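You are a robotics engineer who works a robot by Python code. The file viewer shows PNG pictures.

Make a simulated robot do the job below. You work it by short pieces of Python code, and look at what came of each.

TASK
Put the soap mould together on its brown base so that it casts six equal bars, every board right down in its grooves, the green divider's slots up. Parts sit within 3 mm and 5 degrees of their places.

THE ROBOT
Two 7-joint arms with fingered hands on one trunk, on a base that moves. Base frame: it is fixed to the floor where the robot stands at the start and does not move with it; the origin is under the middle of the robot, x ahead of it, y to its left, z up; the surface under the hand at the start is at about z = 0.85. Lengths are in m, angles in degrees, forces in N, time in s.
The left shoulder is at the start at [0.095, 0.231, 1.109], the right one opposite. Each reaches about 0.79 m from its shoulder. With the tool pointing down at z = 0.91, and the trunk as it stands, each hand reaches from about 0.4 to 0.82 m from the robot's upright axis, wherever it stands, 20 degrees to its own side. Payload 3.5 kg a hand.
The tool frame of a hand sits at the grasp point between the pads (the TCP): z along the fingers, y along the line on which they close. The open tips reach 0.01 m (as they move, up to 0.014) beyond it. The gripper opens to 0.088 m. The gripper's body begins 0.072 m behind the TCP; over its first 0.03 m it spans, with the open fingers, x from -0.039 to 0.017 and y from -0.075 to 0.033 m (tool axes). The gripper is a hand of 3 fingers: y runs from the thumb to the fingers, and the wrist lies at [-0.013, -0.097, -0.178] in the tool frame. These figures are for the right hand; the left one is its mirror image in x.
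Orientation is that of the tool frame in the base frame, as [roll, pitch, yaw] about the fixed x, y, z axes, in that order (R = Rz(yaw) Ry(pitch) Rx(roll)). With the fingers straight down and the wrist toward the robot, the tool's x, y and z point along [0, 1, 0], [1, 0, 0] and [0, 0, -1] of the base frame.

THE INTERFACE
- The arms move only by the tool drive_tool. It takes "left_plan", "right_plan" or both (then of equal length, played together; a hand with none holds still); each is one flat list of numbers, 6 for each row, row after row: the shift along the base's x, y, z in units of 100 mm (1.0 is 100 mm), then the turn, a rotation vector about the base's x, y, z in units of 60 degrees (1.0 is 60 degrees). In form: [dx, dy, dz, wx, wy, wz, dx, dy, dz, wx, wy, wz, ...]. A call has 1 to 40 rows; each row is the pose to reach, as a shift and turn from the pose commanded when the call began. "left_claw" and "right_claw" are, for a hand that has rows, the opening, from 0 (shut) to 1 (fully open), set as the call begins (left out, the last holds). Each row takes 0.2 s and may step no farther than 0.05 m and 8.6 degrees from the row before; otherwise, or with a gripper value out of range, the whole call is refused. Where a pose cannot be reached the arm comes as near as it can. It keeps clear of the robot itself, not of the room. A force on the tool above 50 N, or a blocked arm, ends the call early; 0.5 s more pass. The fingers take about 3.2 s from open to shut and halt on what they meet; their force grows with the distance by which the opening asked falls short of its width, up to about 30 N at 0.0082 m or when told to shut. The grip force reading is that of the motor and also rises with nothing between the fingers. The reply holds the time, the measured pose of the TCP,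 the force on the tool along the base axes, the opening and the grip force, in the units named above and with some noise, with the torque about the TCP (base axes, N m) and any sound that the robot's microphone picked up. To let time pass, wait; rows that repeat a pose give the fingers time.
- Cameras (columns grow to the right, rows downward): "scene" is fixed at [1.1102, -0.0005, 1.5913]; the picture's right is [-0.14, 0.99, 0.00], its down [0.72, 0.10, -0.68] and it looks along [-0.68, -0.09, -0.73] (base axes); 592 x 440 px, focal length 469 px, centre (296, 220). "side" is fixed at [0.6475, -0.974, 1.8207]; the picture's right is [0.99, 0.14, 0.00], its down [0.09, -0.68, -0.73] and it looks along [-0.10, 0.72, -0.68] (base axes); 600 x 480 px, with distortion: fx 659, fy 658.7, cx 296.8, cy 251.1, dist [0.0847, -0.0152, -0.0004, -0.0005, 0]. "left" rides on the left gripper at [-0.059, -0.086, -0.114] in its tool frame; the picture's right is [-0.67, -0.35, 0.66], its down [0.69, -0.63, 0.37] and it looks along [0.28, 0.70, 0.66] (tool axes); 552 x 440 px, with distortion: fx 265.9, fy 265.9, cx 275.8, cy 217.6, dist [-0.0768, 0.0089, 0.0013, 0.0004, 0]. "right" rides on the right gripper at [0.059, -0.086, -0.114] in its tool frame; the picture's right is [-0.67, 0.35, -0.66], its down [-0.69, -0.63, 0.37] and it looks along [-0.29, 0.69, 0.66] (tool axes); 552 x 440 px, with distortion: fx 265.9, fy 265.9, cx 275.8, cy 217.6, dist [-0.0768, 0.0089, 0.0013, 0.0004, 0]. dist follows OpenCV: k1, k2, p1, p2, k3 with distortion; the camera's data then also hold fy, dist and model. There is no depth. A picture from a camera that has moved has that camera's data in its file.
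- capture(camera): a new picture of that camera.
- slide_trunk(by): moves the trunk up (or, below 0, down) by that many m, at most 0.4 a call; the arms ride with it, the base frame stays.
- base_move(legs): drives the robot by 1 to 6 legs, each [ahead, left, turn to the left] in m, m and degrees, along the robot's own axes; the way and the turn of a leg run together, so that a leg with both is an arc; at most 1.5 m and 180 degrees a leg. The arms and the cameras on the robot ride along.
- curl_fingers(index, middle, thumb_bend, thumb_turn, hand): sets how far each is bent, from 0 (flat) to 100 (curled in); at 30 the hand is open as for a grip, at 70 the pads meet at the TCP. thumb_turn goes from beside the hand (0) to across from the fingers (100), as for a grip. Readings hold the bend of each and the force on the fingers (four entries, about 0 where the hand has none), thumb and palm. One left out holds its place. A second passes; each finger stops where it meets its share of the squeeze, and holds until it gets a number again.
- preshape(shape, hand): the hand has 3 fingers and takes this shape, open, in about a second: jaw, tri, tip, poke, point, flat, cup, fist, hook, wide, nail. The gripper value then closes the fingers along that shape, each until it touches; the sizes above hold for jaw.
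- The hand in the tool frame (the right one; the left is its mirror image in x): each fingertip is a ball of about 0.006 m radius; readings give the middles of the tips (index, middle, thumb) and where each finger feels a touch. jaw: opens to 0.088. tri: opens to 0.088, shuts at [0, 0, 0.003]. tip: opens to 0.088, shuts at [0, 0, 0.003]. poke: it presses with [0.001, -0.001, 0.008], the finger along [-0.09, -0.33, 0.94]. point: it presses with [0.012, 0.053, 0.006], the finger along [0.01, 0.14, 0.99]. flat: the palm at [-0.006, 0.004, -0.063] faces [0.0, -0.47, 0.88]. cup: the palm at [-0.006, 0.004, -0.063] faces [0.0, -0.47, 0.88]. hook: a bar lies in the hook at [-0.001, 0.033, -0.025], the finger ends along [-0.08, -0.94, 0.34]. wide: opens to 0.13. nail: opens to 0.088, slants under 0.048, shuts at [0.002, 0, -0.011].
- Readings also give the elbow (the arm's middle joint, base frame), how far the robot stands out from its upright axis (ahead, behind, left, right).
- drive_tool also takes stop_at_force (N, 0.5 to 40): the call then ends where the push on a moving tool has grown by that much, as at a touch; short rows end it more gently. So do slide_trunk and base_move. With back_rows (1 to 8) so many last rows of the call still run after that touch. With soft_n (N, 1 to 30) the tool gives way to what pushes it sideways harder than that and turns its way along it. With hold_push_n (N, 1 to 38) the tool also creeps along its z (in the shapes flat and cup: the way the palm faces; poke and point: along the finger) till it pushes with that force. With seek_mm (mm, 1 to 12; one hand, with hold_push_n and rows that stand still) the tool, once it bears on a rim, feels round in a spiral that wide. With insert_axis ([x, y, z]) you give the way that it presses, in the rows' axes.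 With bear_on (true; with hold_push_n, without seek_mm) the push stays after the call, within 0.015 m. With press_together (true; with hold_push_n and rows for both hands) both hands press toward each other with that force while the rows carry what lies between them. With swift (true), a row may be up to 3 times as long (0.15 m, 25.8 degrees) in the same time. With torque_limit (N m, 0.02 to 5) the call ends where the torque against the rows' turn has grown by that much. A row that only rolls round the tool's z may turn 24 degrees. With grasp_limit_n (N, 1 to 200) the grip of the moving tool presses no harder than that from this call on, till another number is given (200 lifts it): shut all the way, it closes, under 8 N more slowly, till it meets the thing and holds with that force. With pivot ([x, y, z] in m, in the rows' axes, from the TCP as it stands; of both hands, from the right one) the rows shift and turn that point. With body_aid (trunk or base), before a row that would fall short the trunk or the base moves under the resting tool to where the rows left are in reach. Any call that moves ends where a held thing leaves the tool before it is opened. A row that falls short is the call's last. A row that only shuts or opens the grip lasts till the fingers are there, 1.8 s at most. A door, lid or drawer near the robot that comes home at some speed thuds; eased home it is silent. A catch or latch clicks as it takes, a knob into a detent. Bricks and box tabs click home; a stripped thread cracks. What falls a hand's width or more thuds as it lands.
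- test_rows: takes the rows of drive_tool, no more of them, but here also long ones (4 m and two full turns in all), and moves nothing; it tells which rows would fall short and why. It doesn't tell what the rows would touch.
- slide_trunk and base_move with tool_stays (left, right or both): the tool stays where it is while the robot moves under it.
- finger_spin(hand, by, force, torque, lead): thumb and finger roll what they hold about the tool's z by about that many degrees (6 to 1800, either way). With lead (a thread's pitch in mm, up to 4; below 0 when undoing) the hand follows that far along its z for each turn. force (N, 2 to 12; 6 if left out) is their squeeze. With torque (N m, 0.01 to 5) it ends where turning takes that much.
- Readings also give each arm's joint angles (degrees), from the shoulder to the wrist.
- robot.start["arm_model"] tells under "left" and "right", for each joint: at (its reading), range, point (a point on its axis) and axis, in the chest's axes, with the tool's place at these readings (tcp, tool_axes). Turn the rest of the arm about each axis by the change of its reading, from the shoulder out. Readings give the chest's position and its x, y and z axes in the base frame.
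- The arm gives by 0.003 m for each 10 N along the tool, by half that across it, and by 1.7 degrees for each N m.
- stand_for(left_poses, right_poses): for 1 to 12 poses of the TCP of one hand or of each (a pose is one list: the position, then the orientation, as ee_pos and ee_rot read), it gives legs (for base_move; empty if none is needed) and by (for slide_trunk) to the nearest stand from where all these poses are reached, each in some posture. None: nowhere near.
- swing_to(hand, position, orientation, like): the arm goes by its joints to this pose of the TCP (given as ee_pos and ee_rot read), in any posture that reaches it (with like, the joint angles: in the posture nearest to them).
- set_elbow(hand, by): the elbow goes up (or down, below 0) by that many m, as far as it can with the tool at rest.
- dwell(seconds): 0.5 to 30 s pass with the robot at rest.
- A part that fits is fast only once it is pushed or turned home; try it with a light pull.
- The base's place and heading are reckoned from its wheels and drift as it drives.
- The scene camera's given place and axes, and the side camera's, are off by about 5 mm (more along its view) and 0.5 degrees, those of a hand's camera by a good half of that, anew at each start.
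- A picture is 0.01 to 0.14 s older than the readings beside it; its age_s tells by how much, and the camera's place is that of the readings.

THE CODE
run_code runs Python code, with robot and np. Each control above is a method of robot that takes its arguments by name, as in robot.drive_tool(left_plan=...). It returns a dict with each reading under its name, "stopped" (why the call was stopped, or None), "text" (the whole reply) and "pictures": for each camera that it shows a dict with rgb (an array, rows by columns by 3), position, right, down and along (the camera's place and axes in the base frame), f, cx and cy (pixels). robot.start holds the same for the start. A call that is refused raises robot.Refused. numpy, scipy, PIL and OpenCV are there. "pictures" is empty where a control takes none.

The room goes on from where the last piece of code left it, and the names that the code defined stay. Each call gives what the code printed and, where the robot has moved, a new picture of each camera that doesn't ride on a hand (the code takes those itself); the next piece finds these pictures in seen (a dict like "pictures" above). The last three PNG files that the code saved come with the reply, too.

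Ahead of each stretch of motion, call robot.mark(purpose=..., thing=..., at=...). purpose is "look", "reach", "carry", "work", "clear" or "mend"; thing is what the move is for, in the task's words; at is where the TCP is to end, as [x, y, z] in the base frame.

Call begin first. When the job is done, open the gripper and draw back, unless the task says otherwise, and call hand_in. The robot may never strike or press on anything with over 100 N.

Request:
begin()

```text
The code runs in /workdir/runs/start0.
time: 0.0
left_ee_pos: [0.4384, 0.1153, 1.1217]
left_ee_rot: [-179.9, 0.0, 90.1]
left_ft_force: [-0.9, 0.7, 0.1]
left_ft_torque: [-0.02, -0.02, 0.04]
left_grip_width: 0.0876
left_gripper_force: 0.1
left_shape: jaw
left_bend: [30.0, 30.0, 30.0, 97.0]
left_finger forces: [0.0, 0.0, 0.1, 0.1, 0.0, 0.1]
left_fingertips: [[-0.0053, 0.0489, 0.0013], [0.0091, 0.05, 0.0035], [-0.0001, -0.0493, 0.0012]]
left_joint angles: [123.4, 69.4, -67.4, 123.9, 127.4, -113.4, 120.3]
left_elbow: [0.2928, 0.4053, 1.2537]
right_ee_pos: [0.4698, -0.3066, 1.1896]
right_ee_rot: [-179.8, -0.1, 89.9]
right_ft_force: [-0.1, 0.6, 0.6]
right_ft_torque: [-0.01, 0.04, 0.01]
right_grip_width: 0.0876
right_gripper_force: 0.0
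right_shape: jaw
right_bend: [30.0, 30.0, 30.0, 97.0]
right_finger forces: [0.1, 0.0, 0.0, 0.0, 0.1, 0.1]
right_fingertips: [[0.0046, 0.0494, 0.0015], [-0.0095, 0.0508, 0.003], [0.0004, -0.0498, 0.0004]]
right_joint angles: [121.2, 96.0, -66.2, 108.9, -117.7, 109.8, -172.4]
right_elbow: [0.1853, -0.4939, 1.229]
trunk travel left (down, up): [-0.171, 0.283]
robot x, y, heading: [-0.0002, 0.0013, -0.2]
stands out: [0.533, 0.234, 0.468, 0.563]
chest position: [0.0374, -0.0005, 1.0908]
chest axes: [[0.977, 0.0001, -0.2134], [0.0, 1.0, 0.0006], [0.2134, -0.0006, 0.977]]
at 0 s; pictures: scene, side
```

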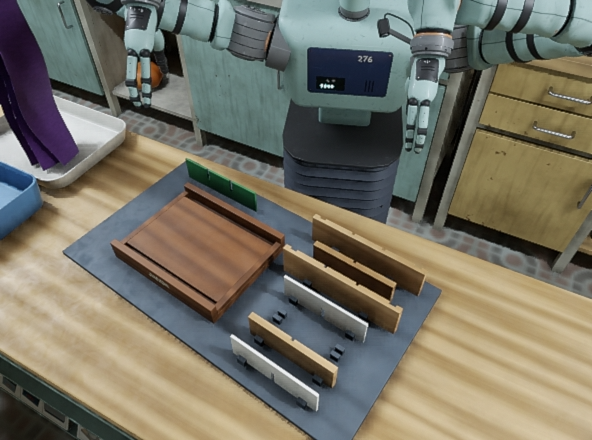

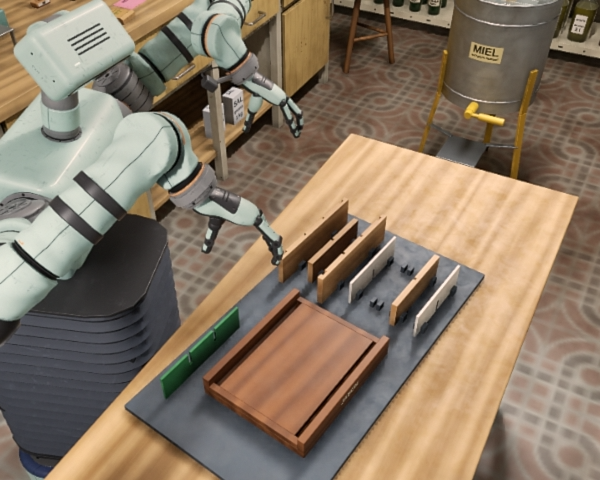

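```python
import cv2, json
from PIL import Image
print(robot.start.keys())
for k,v in robot.start.items():
    if k not in('pictures',): print(k, v)
P={}
for c in ['scene','side','left','right']:
    r=robot.capture(camera=c)
    P[c]=r['pictures'][c]
    print({k:v for k,v in P[c].items() if k!='rgb'})
def crop(p,box,s,name):
    im=p['rgb'] if isinstance(p,dict) else p
    x0,y0,x1,y1=box
    o=cv2.resize(im[y0:y1,x0:x1],None,fx=s,fy=s,interpolation=cv2.INTER_CUBIC)
    Image.fromarray(np.clip(o,0,255).astype(np.uint8)).save(name)
crop(P['scene'],(50,140,450,440),3.5,'a.png')
crop(P['side'],(110,180,500,480),3.5,'b.png')
Image.fromarray(np.hstack([P['left']['rgb'],P['right']['rgb']])).save('c.png')
```

```text
dict_keys(['stopped', 'text', 'time', 'left_ee_pos', 'left_ee_rot', 'left_ft_force', 'left_ft_torque', 'left_grip_width', 'left_gripper_force', 'left_shape', 'left_bend', 'left_finger forces', 'left_fingertips', 'left_joint angles', 'left_elbow', 'right_ee_pos', 'right_ee_rot', 'right_ft_force', 'right_ft_torque', 'right_grip_width', 'right_gripper_force', 'right_shape', 'right_bend', 'right_finger forces', 'right_fingertips', 'right_joint angles', 'right_elbow', 'trunk travel left (down, up)', 'robot x, y, heading', 'stands out', 'chest position', 'chest axes', 'pictures', 'arm_model'])
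stopped None
text time: 0.0
left_ee_pos: [0.4384, 0.1153, 1.1217]
left_ee_rot: [-179.9, 0.0, 90.1]
left_ft_force: [-0.9, 0.7, 0.1]
left_ft_torque: [-0.02, -0.02, 0.04]
left_grip_width: 0.0876
left_gripper_force: 0.1
left_shape: jaw
left_bend: [30.0, 30.0, 30.0, 97.0]
left_finger forces: [0.0, 0.0, 0.1, 0.1, 0.0, 0.1]
left_fingertips: [[-0.0053, 0.0489, 0.0013], [0.0091, 0.05, 0.0035], [-0.0001, -0.0493, 0.0012]]
left_joint angles: [123.4, 69.4, -67.4, 123.9, 127.4, -113.4, 120.3]
left_elbow: [0.2928, 0.4053, 1.2537]
right_ee_pos: [0.4698, -0.3066, 1.1896]
right_ee_rot: [-179.8, -0.1, 89.9]
right_ft_force: [-0.1, 0.6, 0.6]
right_ft_torque: [-0.01, 0.04, 0.01]
right_grip_width: 0.0876
right_gripper_force: 0.0
right_shape: jaw
right_bend: [30.0, 30.0, 30.0, 97.0]
right_finger forces: [0.1, 0.0, 0.0, 0.0, 0.1, 0.1]
right_fingertips: [[0.0046, 0.0494, 0.0015], [-0.0095, 0.0508, 0.003], [0.0004, -0.0498, 0.0004]]
right_joint angles: [121.2, 96.0, -66.2, 108.9, -117.7, 109.8, -172.4]
right_elbow: [0.1853, -0.4939, 1.229]
trunk travel left (down, up): [-0.171, 0.283]
robot x, y, heading: [-0.0002, 0.0013, -0.2]
stands out: [0.533, 0.234, 0.468, 0.563]
chest position: [0.0374, -0.0005, 1.0908]
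chest axes: [[0.977, 0.0001, -0.2134], [0.0, 1.0, 0.0006], [0.2134, -0.0006, 0.977]]
time 0.0
left_ee_pos [0.4384, 0.1153, 1.1217]
left_ee_rot [-179.9, 0.0, 90.1]
left_ft_force [-0.9, 0.7, 0.1]
left_ft_torque [-0.02, -0.02, 0.04]
left_grip_width 0.0876
left_gripper_force 0.1
left_shape jaw
left_bend [30.0, 30.0, 30.0, 97.0]
left_finger forces [0.0, 0.0, 0.1, 0.1, 0.0, 0.1]
left_fingertips [[-0.0053, 0.0489, 0.0013], [0.0091, 0.05, 0.0035], [-0.0001, -0.0493, 0.0012]]
left_joint angles [123.4, 69.4, -67.4, 123.9, 127.4, -113.4, 120.3]
left_elbow [0.2928, 0.4053, 1.2537]
right_ee_pos [0.4698, -0.3066, 1.1896]
right_ee_rot [-179.8, -0.1, 89.9]
right_ft_force [-0.1, 0.6, 0.6]
right_ft_torque [-0.01, 0.04, 0.01]
right_grip_width 0.0876
right_gripper_force 0.0
right_shape jaw
right_bend [30.0, 30.0, 30.0, 97.0]
right_finger forces [0.1, 0.0, 0.0, 0.0, 0.1, 0.1]
right_fingertips [[0.0046, 0.0494, 0.0015], [-0.0095, 0.0508, 0.003], [0.0004, -0.0498, 0.0004]]
right_joint angles [121.2, 96.0, -66.2, 108.9, -117.7, 109.8, -172.4]
right_elbow [0.1853, -0.4939, 1.229]
trunk travel left (down, up) [-0.171, 0.283]
robot x, y, heading [-0.0002, 0.0013, -0.2]
stands out [0.533, 0.234, 0.468, 0.563]
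chest position [0.0374, -0.0005, 1.0908]
chest axes [[0.977, 0.0001, -0.2134], [0.0, 1.0, 0.0006], [0.2134, -0.0006, 0.977]]
arm_model {'left': {'at': [123.44, 69.38, -67.4, 123.9, 127.42, -113.41, 120.29], 'range': [[-66.0, 170.0], [-23.0, 147.0], [-147.0, 147.0], [2.0, 144.0], [-164.0, 164.0], [-164.0, 164.0], [-172.0, 172.0]], 'point': [[0.0363, 0.1737, 0.0005], [0.0528, 0.232, 0.0301], [0.0989, 0.2912, 0.0804], [0.2178, 0.4075, 0.2131], [0.2403, 0.3204, 0.2463], [0.2488, 0.1277, 0.2705], [0.2906, 0.1277, 0.2348]], 'axis': [[0.0008, -0.9555, -0.2949], [-0.5536, -0.2461, 0.7956], [-0.5099, -0.6552, -0.5574], [0.7641, -0.0473, -0.6433], [-0.0435, 0.9913, -0.1246], [-0.8665, 0.4359, -0.2433], [-0.7597, 0.0002, 0.6503]], 'slides': [False, False, False, False, False, False, False], 'tcp': [0.3817, 0.1149, 0.1178], 'tool_axes': [[-0.0007, 1.0, -0.0011], [0.9765, 0.0009, 0.2154], [0.2154, -0.0009, -0.9765]]}, 'right': {'at': [121.21, 95.98, -66.22, 108.94, -117.7, 109.81, -172.44], 'range': [[-66.0, 170.0], [-23.0, 147.0], [-147.0, 147.0], [2.0, 144.0], [-164.0, 164.0], [-164.0, 164.0], [-172.0, 172.0]], 'point': [[0.0362, -0.1723, 0.0007], [0.0532, -0.2308, 0.0297], [0.0681, -0.3127, 0.0647], [0.1189, -0.4921, 0.1672], [0.1719, -0.4507, 0.2356], [0.2638, -0.3181, 0.3441], [0.3056, -0.3181, 0.3083]], 'axis': [[-0.0011, -0.9552, 0.2961], [0.5208, -0.2533, -0.8152], [0.1649, -0.9071, 0.3872], [-0.8144, 0.0963, 0.5723], [0.4728, 0.6819, 0.5581], [0.3062, 0.8582, -0.4119], [0.7597, -0.0004, -0.6502]], 'slides': [False, False, False, False, False, False, False], 'tcp': [0.3967, -0.3055, 0.1913], 'tool_axes': [[0.0004, 1.0, -0.0002], [0.9765, -0.0003, 0.2154], [0.2154, -0.0002, -0.9765]]}}
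{'position': array([ 1.1102e+00, -5.0000e-04,  1.5913e+00]), 'right': array([-0.1353,  0.9908,  0.    ]), 'down': array([ 0.7236,  0.0988, -0.6831]), 'along': array([-0.6769, -0.0924, -0.7303]), 'f': 469.2, 'cx': 296.0, 'cy': 220.0, 'age_s': 0.08}
{'position': array([ 0.6475, -0.974 ,  1.8207]), 'right': array([0.9905, 0.1378, 0.    ]), 'down': array([ 0.094 , -0.6758, -0.731 ]), 'along': array([-0.1007,  0.7241, -0.6823]), 'f': 659.0, 'cx': 296.8, 'cy': 251.1, 'fy': 658.7, 'dist': array([ 0.0847, -0.0152, -0.0004, -0.0005,  0.    ]), 'model': 'radial', 'age_s': 0.067}
{'position': array([0.3545, 0.0535, 1.2366]), 'right': array([-0.3486, -0.6697, -0.6558]), 'down': array([-0.6306,  0.6852, -0.3644]), 'along': array([ 0.6934,  0.2865, -0.6611]), 'f': 265.9, 'cx': 275.8, 'cy': 217.6, 'fy': 265.9, 'dist': array([-0.0768,  0.0089,  0.0013,  0.0004,  0.    ]), 'model': 'radial', 'age_s': 0.046}
{'position': array([ 0.3831, -0.248 ,  1.3055]), 'right': array([ 0.3491, -0.6703,  0.6548]), 'down': array([-0.6306, -0.685 , -0.3651]), 'along': array([ 0.6932, -0.2855, -0.6618]), 'f': 265.9, 'cx': 275.8, 'cy': 217.6, 'fy': 265.9, 'dist': array([-0.0768,  0.0089,  0.0013,  0.0004,  0.    ]), 'model': 'radial', 'age_s': 0.04}
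at 0 s; pictures: a.png, b.png, c.png
```

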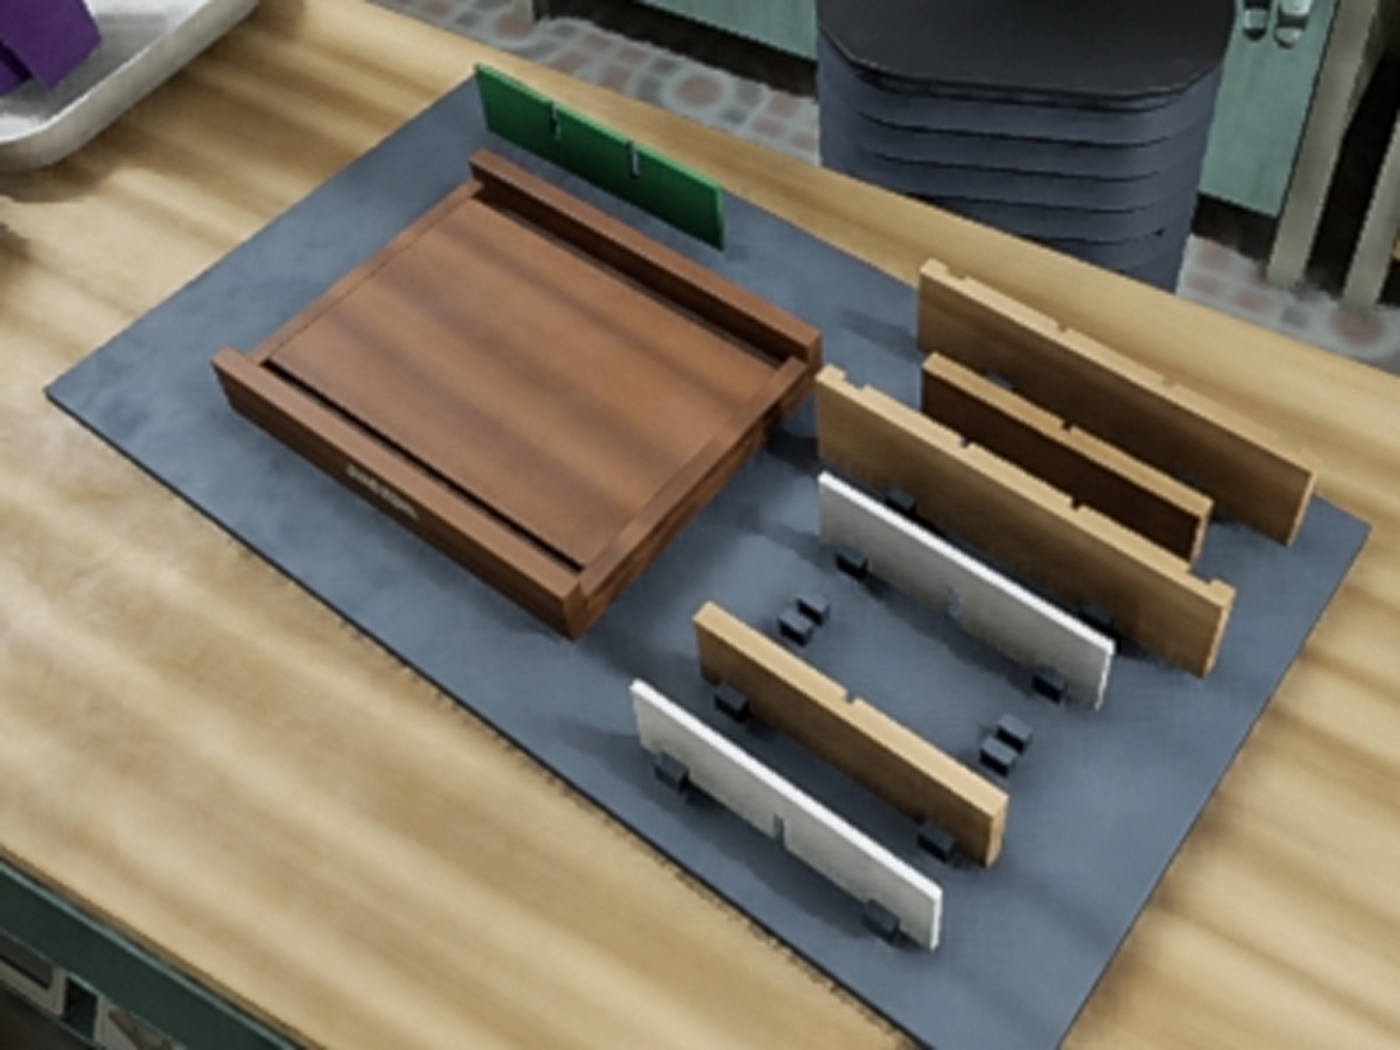

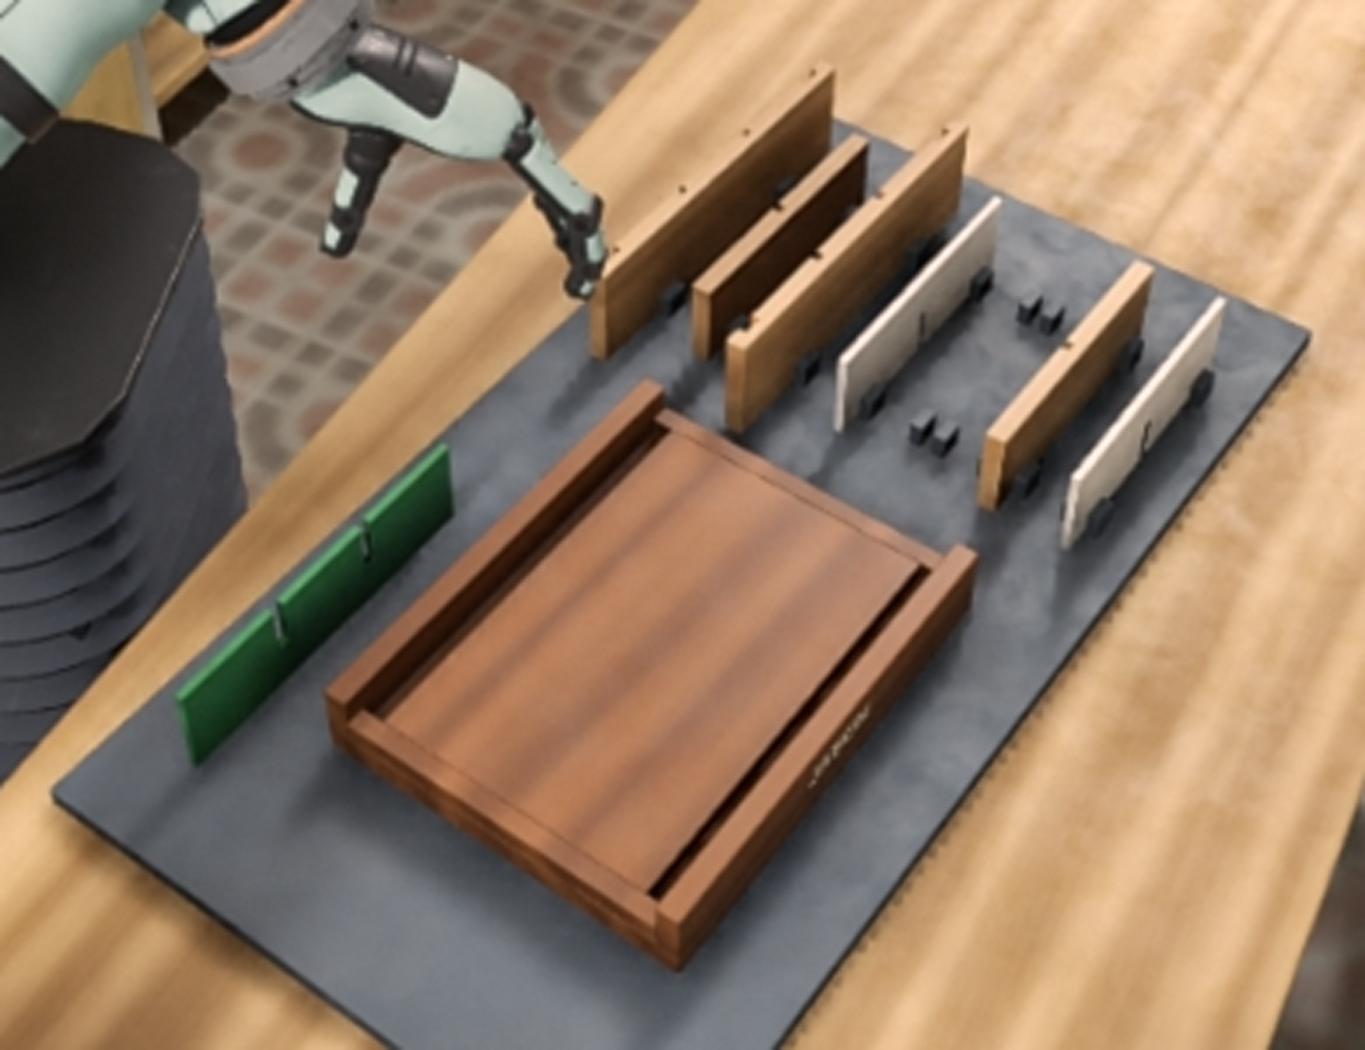

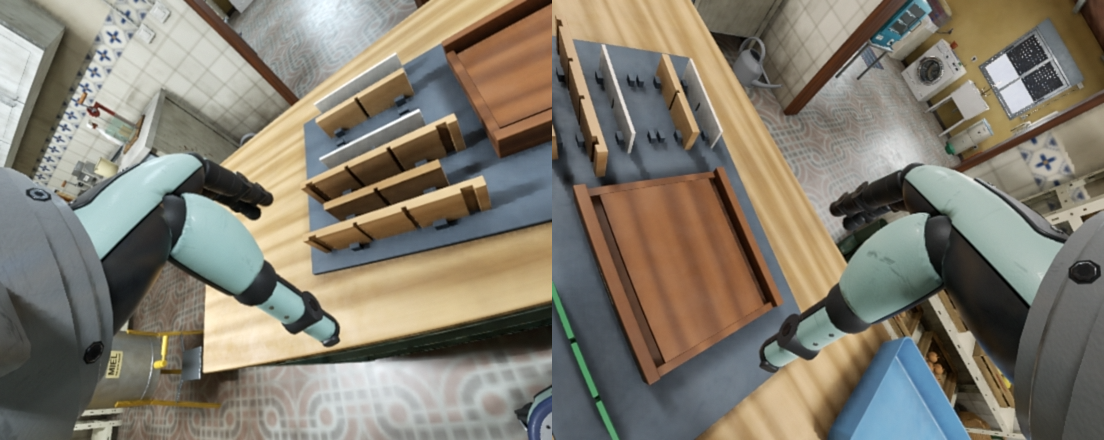

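```python
def avgcap(c,n=8):
    ims=[];
    for i in range(n):
        r=robot.capture(camera=c); p=r['pictures'][c]; ims.append(p['rgb'].astype(np.float32))
    p=dict(p); p['rgb']=np.mean(ims,0); p['reading']={k:v for k,v in r.items() if k not in('pictures','text')}
    return p
import time
t=time.time()
P0={c:avgcap(c,6) for c in ['scene','side','left','right']}
print(time.time()-t, P0['left']['reading'].get('time'))
crop(P0['left'],(285,30,552,290),5,'a.png')
crop(P0['right'],(0,20,260,440),3.5,'b.png')
crop(P0['side'],(150,290,260,410),10,'c.png')
```

```text
8.48985767364502 None
at 0 s; pictures: a.png, b.png, c.png
```

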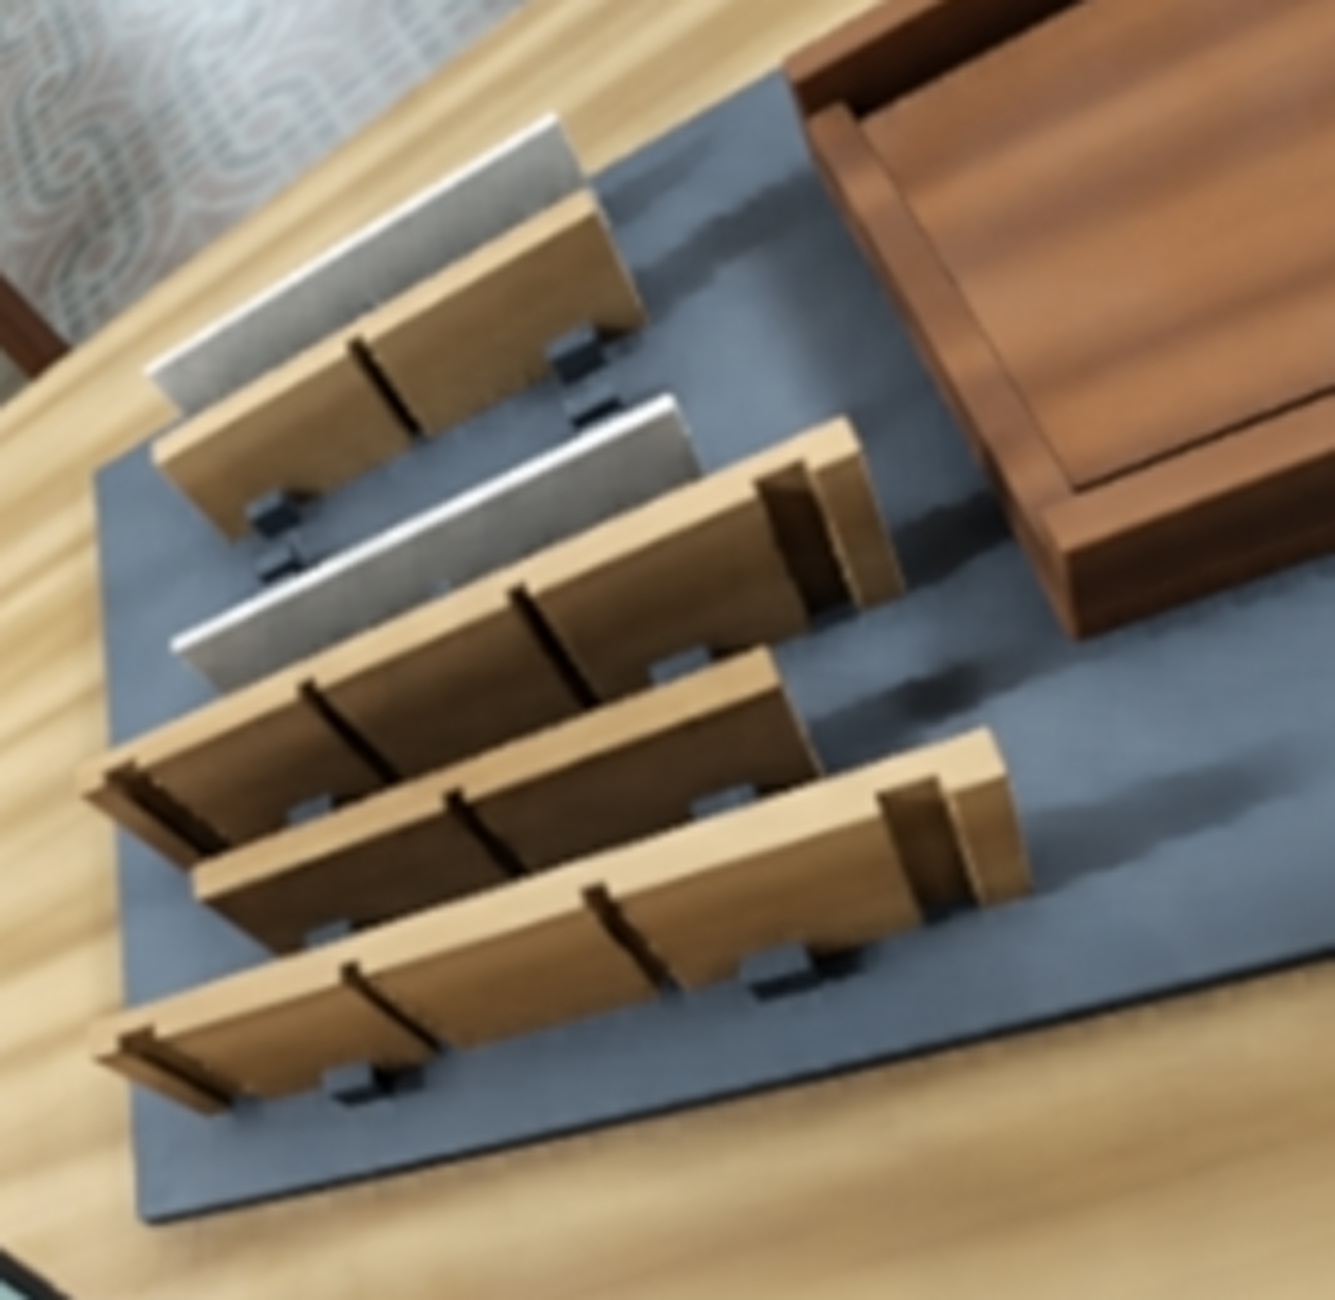

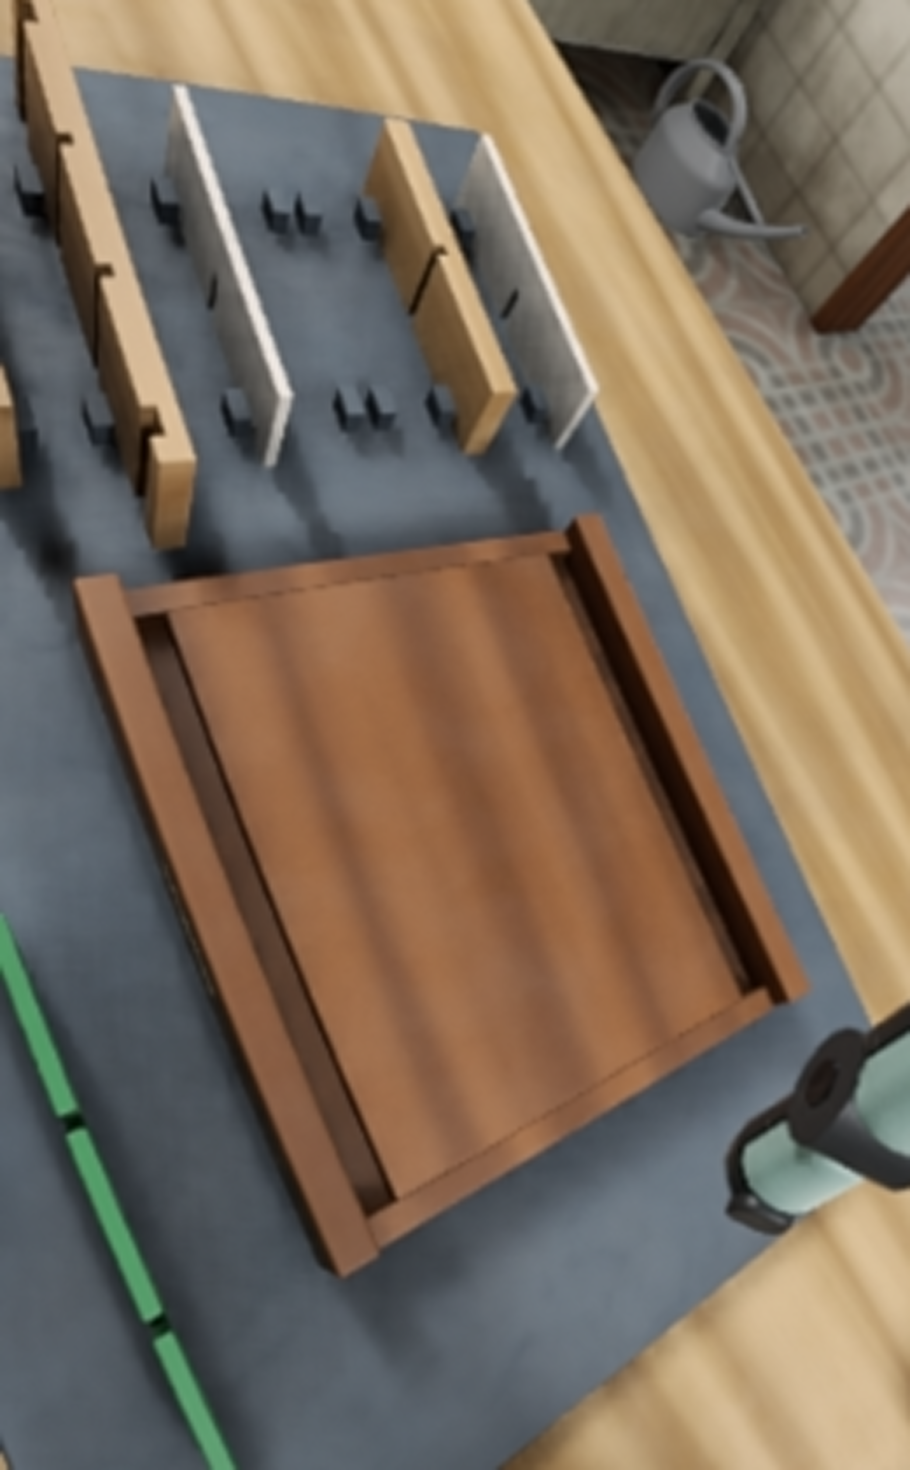

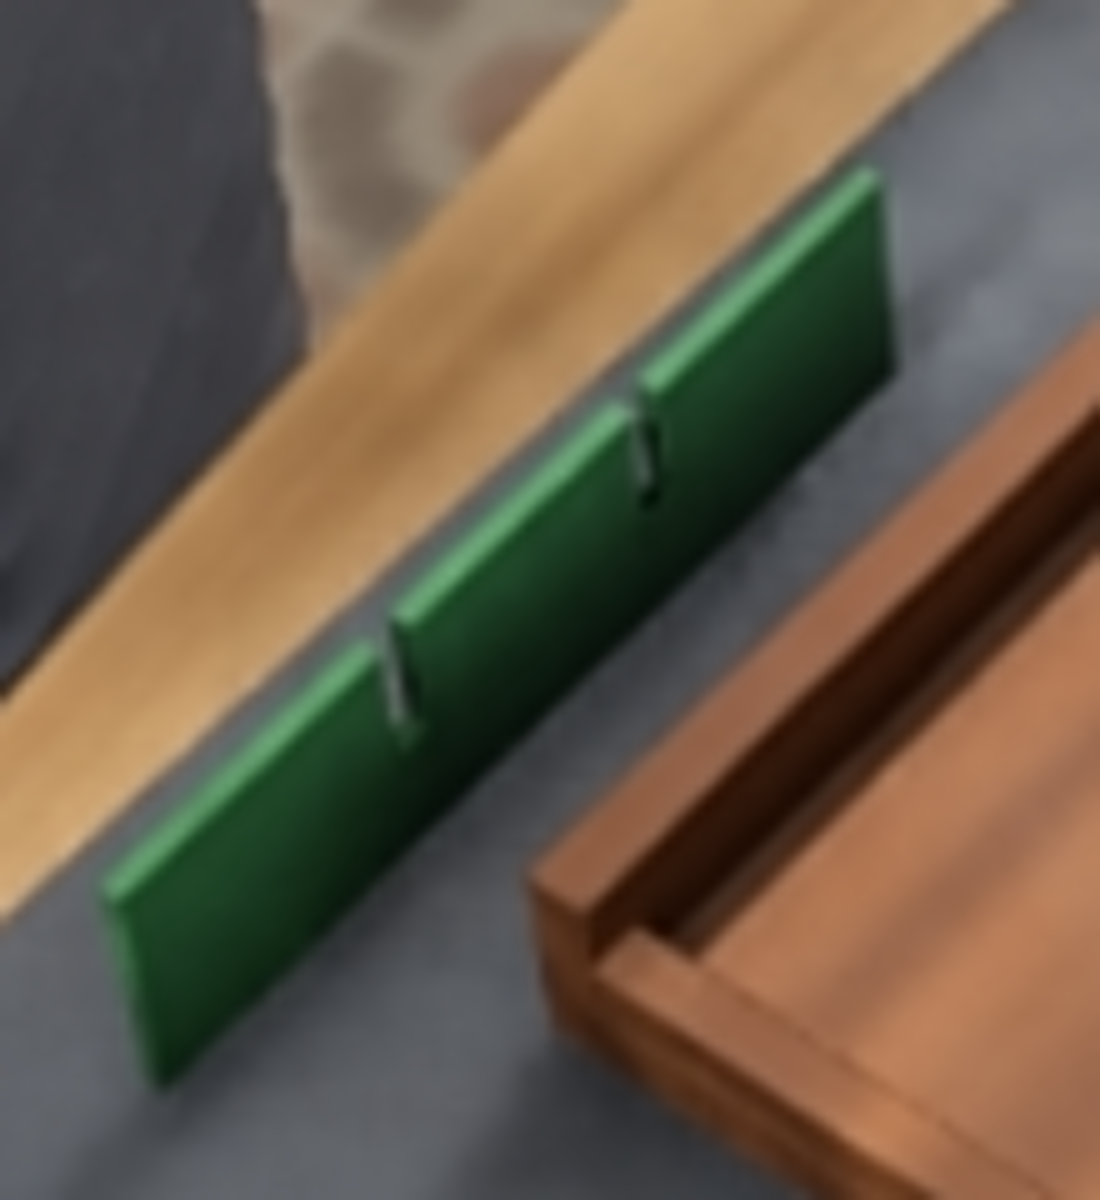

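```python
from scipy.spatial.transform import Rotation as Rot
from scipy.optimize import least_squares
np.set_printoptions(precision=4,suppress=True,linewidth=160)
def camRt(p):
    R=np.array([p['right'],p['down'],p['along']],float).T
    U,_,Vt=np.linalg.svd(R); return U@Vt,np.array(p['position'],float)
def Kd(p):
    K=np.array([[p['f'],0,p['cx']],[0,p.get('fy',p['f']),p['cy']],[0,0,1.]])
    return K,np.array(p.get('dist',np.zeros(5)),float)
def proj(p,X,Rt=None):
    R,t=Rt if Rt is not None else camRt(p)
    Xc=(np.atleast_2d(X)-t)@R
    x=Xc[:,0]/Xc[:,2]; y=Xc[:,1]/Xc[:,2]
    K,d=Kd(p); r2=x*x+y*y
    f=1+d[0]*r2+d[1]*r2**2+d[4]*r2**3
    xd=x*f+2*d[2]*x*y+d[3]*(r2+2*x*x); yd=y*f+d[2]*(r2+2*y*y)+2*d[3]*x*y
    return np.c_[K[0,0]*xd+K[0,2],K[1,1]*yd+K[1,2]]
def ray(p,uv,Rt=None):
    R,t=Rt if Rt is not None else camRt(p)
    K,d=Kd(p)
    n=cv2.undistortPointsIter(np.array(uv,float).reshape(-1,1,2),K,d,None,None,(3,50,1e-9)).reshape(-1,2)
    v=np.c_[n,np.ones(len(n))]@R.T
    return t,v/np.linalg.norm(v,axis=1,keepdims=True)
def tri(obs):
    A=np.zeros((3,3));b=np.zeros(3)
    for p,uv in obs:
        t,v=ray(p,uv);v=v[0];M=np.eye(3)-np.outer(v,v);A+=M;b+=M@t
    X=np.linalg.solve(A,b)
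    return X,[np.round(proj(p,X)[0]-uv,1) for p,uv in obs]
sc=lambda x,y:(P0['scene'],np.array([50+x/3.5,140+y/3.5]))
si=lambda x,y:(P0['side'],np.array([110+x/3.5,180+y/3.5]))
le=lambda x,y:(P0['left'],np.array([285+x/5,30+y/5]))
ri=lambda x,y:(P0['right'],np.array([x/3.5,20+y/3.5]))
pts={
'mat near-left':[sc(1369,524),le(143,1213)],
'mat far-left':[si(1311,331),le(93,472),ri(487,133)],
'base nearL outer top':[sc(821,331),si(645,379),le(1068,551),ri(75,580)],
'base nearR outer top':[sc(485,149),si(326,692),ri(340,1275)],
'base farL outer top':[sc(564,600),si(977,553),ri(598,515)],
'base farR outer top':[sc(212,357),si(681,925),ri(808,992)],
'A right far top':[sc(918,268),le(990,727)],
'A left far top':[sc(1312,472),si(835,69)],
'B right far top':[sc(922,362),si(709,293),le(768,645)],
'B left far top':[sc(1203,511),si(868,141)],
'C right far top':[sc(816,377),si(743,346),le(847,417),ri(195,459)],
'C left far top':[sc(1225,601),si(968,130)],
'D right top':[sc(822,475),si(840,360),le(671,399),ri(285,395)],
'D left top':[sc(1112,648),si(997,200),le(174,645),ri(180,88)],
'E right far top':[sc(694,616),si(1002,441),le(590,187),ri(516,392)],
'E left far top':[sc(998,813),si(1154,267),ri(405,120)],
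'F right top':[sc(635,683),si(1076,478),le(554,118),ri(594,388)],
'F left top':[sc(939,890),si(1221,300),le(148,372),ri(486,136)],
'G right top':[sc(477,66),si(180,697)],
'G left top':[sc(721,186),si(445,445)],
'G left bot':[sc(723,249),si(454,513)],
'F left bot':[sc(934,950)],
}
for k,o in pts.items():
    if len(o)>1:
        X,e=tri(o);print(k,X,e)
```

```text
mat near-left [0.5803 0.199  0.8707] [array([ 0.7, -0.1]), array([ 0.6, -0.4])]
mat far-left [0.8973 0.0372 0.8601] [array([ 0.5, -2.9]), array([1.3, 1.6]), array([2.2, 1.5])]
base nearL outer top [ 0.5183 -0.1001  0.9053] [array([1.9, 1.2]), array([-1.4, -2.7]), array([4.3, 2. ]), array([8.8, 0.6])]
base nearR outer top [ 0.3935 -0.3295  0.9008] [array([2.1, 0.9]), array([-2.6, -0.7]), array([ 5.8, -1.6])]
base farL outer top [ 0.704  -0.1983  0.9015] [array([1.8, 1.4]), array([-1.4, -1.4]), array([2.6, 1.6])]
base farR outer top [ 0.5803 -0.4303  0.9013] [array([1.3, 1.7]), array([-2.4, -0.7]), array([ 2.4, -0.3])]
A right far top [ 0.4904 -0.0501  0.9353] [array([1.7, 0.7]), array([ 3.1, -2.4])]
A left far top [0.6014 0.153  0.9301] [array([-1.4,  2.1]), array([-1.2, -1.6])]
B right far top [ 0.5488 -0.0439  0.9201] [array([0.2, 2.4]), array([-0.3, -2.2]), array([ 3.8, -1.3])]
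B left far top [0.6255 0.1005 0.9195] [array([-1.7,  2.5]), array([-1.5, -2. ])]
C right far top [ 0.5714 -0.0936  0.9308] [array([2.3, 0.9]), array([-1.3, -2.3]), array([3.5, 1.7]), array([7.7, 0.9])]
C left far top [0.6835 0.1082 0.9293] [array([-2.2,  3.2]), array([-1.9, -2.3])]
D right top [ 0.6249 -0.0831  0.9189] [array([2., 1.]), array([-0.8, -3. ]), array([3.6, 2. ]), array([6.6, 1.4])]
D left top [0.7041 0.0634 0.9181] [array([1.3, 1.2]), array([-1.6, -3.5]), array([2.6, 2.1]), array([6.5, 2.2])]
E right far top [ 0.714  -0.1312  0.9187] [array([1.5, 1.2]), array([-0.9, -2.9]), array([2.2, 2. ]), array([4.6, 1.2])]
E left far top [0.7922 0.0182 0.9156] [array([1.7, 2.6]), array([-2.8, -2.8]), array([3.6, 3.3])]
F right top [ 0.7527 -0.1504  0.9184] [array([1.7, 1.8]), array([-0.9, -3.3]), array([2.3, 1.5]), array([4.1, 1.6])]
F left top [ 0.83   -0.0043  0.9188] [array([1.2, 2.3]), array([-1.9, -3.8]), array([1.9, 1.5]), array([4.2, 2.2])]
G right top [ 0.3352 -0.3541  0.9186] [array([-0.1,  0.2]), array([-0.2, -0.3])]
G left top [ 0.4248 -0.1789  0.9183] [array([-0.6,  0.9]), array([-0.7, -0.9])]
G left bot [ 0.4267 -0.1807  0.8663] [array([-0.6,  0.9]), array([-0.8, -1. ])]
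at 0 s; pictures: none, as the robot has not moved
```

```python
names=['scene','side','left','right']
def adj(p,d):
    R,t=camRt(p)
    return R@Rot.from_rotvec(d[3:]).as_matrix(), t+R@d[:3]
keys=[k for k in pts if len(pts[k])>1]
X0=np.array([tri(pts[k])[0] for k in keys])
sig={'scene':[.004,.004,.007]+[np.radians(.4)]*3,'side':[.004,.004,.007]+[np.radians(.4)]*3,'left':[.0025,.0025,.004]+[np.radians(.25)]*3,'right':[.0025,.0025,.004]+[np.radians(.25)]*3}
def res(x,show=False):
    D={n:x[6*i:6*i+6] for i,n in enumerate(names)}
    X=x[24:].reshape(-1,3); r=[]
    for k,Xi in zip(keys,X):
        ee=[]
        for p,uv in pts[k]:
            n=[n for n in names if P0[n] is p][0]
            e=proj(p,Xi,adj(p,D[n]))[0]-uv; r+=list(e/0.5); ee.append((n,np.round(e,1).tolist()))
        if show: print(k,Xi,ee)
    for n in names: r+=list(D[n]/np.array(sig[n]))
    return np.array(r)
s=least_squares(res,np.r_[np.zeros(24),X0.ravel()],x_scale=0.001)
res(s.x,True)
for i,n in enumerate(names): print(n,s.x[6*i:6*i+3]*1000,np.degrees(s.x[6*i+3:6*i+6]))
ba0=s.x.copy()
```

```text
mat near-left [0.5789 0.2029 0.8654] [('scene', [-0.2, 0.1]), ('left', [-0.2, 0.1])]
mat far-left [0.8915 0.0353 0.8671] [('side', [0.5, 0.3]), ('left', [0.2, -0.9]), ('right', [-1.1, -0.1])]
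base nearL outer top [ 0.5174 -0.0982  0.9086] [('scene', [0.1, -0.1]), ('side', [-0.0, 0.0]), ('left', [-0.0, 0.0]), ('right', [0.0, 0.0])]
base nearR outer top [ 0.3956 -0.3258  0.908 ] [('scene', [-0.2, 0.1]), ('side', [0.1, -0.1]), ('right', [-0.1, 0.1])]
base farL outer top [ 0.7029 -0.1966  0.9085] [('scene', [-0.1, -0.4]), ('side', [0.4, 0.4]), ('right', [-0.3, -0.2])]
base farR outer top [ 0.5797 -0.4255  0.9086] [('scene', [-0.4, 0.8]), ('side', [-0.7, -0.4]), ('right', [0.1, -0.1])]
A right far top [ 0.4869 -0.0473  0.9333] [('scene', [0.5, 0.2]), ('left', [0.2, -0.2])]
A left far top [0.5994 0.1596 0.9324] [('scene', [0.1, -0.2]), ('side', [0.2, 0.2])]
B right far top [ 0.545  -0.0396  0.9225] [('scene', [0.1, 0.2]), ('side', [-0.1, -0.1]), ('left', [0.0, -0.1])]
B left far top [0.6235 0.1069 0.9224] [('scene', [-0.2, 0.3]), ('side', [-0.2, -0.3])]
C right far top [ 0.5702 -0.0921  0.9338] [('scene', [0.4, -0.5]), ('side', [0.0, 0.7]), ('left', [-0.1, -0.1]), ('right', [0.0, -0.1])]
C left far top [0.6815 0.1143 0.9329] [('scene', [-0.4, 0.6]), ('side', [-0.6, -0.8])]
D right top [ 0.6236 -0.0816  0.9222] [('scene', [0.3, -0.4]), ('side', [0.6, 0.0]), ('left', [0.3, 0.3]), ('right', [0.2, -0.0])]
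D left top [0.7035 0.0646 0.9205] [('scene', [-0.1, -0.3]), ('side', [0.3, 0.1]), ('left', [0.2, 0.6]), ('right', [0.4, -0.3])]
E right far top [ 0.7119 -0.13    0.9223] [('scene', [-0.1, -0.5]), ('side', [0.2, 0.3]), ('left', [-0.3, 0.3]), ('right', [0.1, 0.1])]
E left far top [0.7917 0.0183 0.9219] [('scene', [0.0, 0.2]), ('side', [-0.5, -0.2]), ('right', [0.2, -0.0])]
F right top [ 0.7503 -0.1491  0.9221] [('scene', [0.2, -0.0]), ('side', [0.1, -0.2]), ('left', [-0.1, -0.1]), ('right', [0.1, 0.5])]
F left top [ 0.8282 -0.0036  0.9221] [('scene', [-0.0, 0.2]), ('side', [-0.4, -0.3]), ('left', [-0.1, 0.0]), ('right', [0.2, 0.2])]
G right top [ 0.3315 -0.3468  0.92  ] [('scene', [0.1, -0.2]), ('side', [0.1, 0.1])]
G left top [ 0.4217 -0.1718  0.92  ] [('scene', [0.0, -0.1]), ('side', [0.0, 0.0])]
G left bot [ 0.4239 -0.1736  0.8683] [('scene', [-0.0, 0.0]), ('side', [-0.0, -0.0])]
scene [2.7545 0.6082 0.6726] [0.0459 0.1757 0.4443]
side [-2.4304 -0.989   2.2082] [ 0.3588 -0.0533 -0.1661]
left [ 1.3995  2.3029 -3.0397] [-0.0958  0.0455  0.0373]
right [ 3.2019 -1.6245  6.1232] [0.0059 0.0374 0.1028]
at 0 s; pictures: none, as the robot has not moved
```

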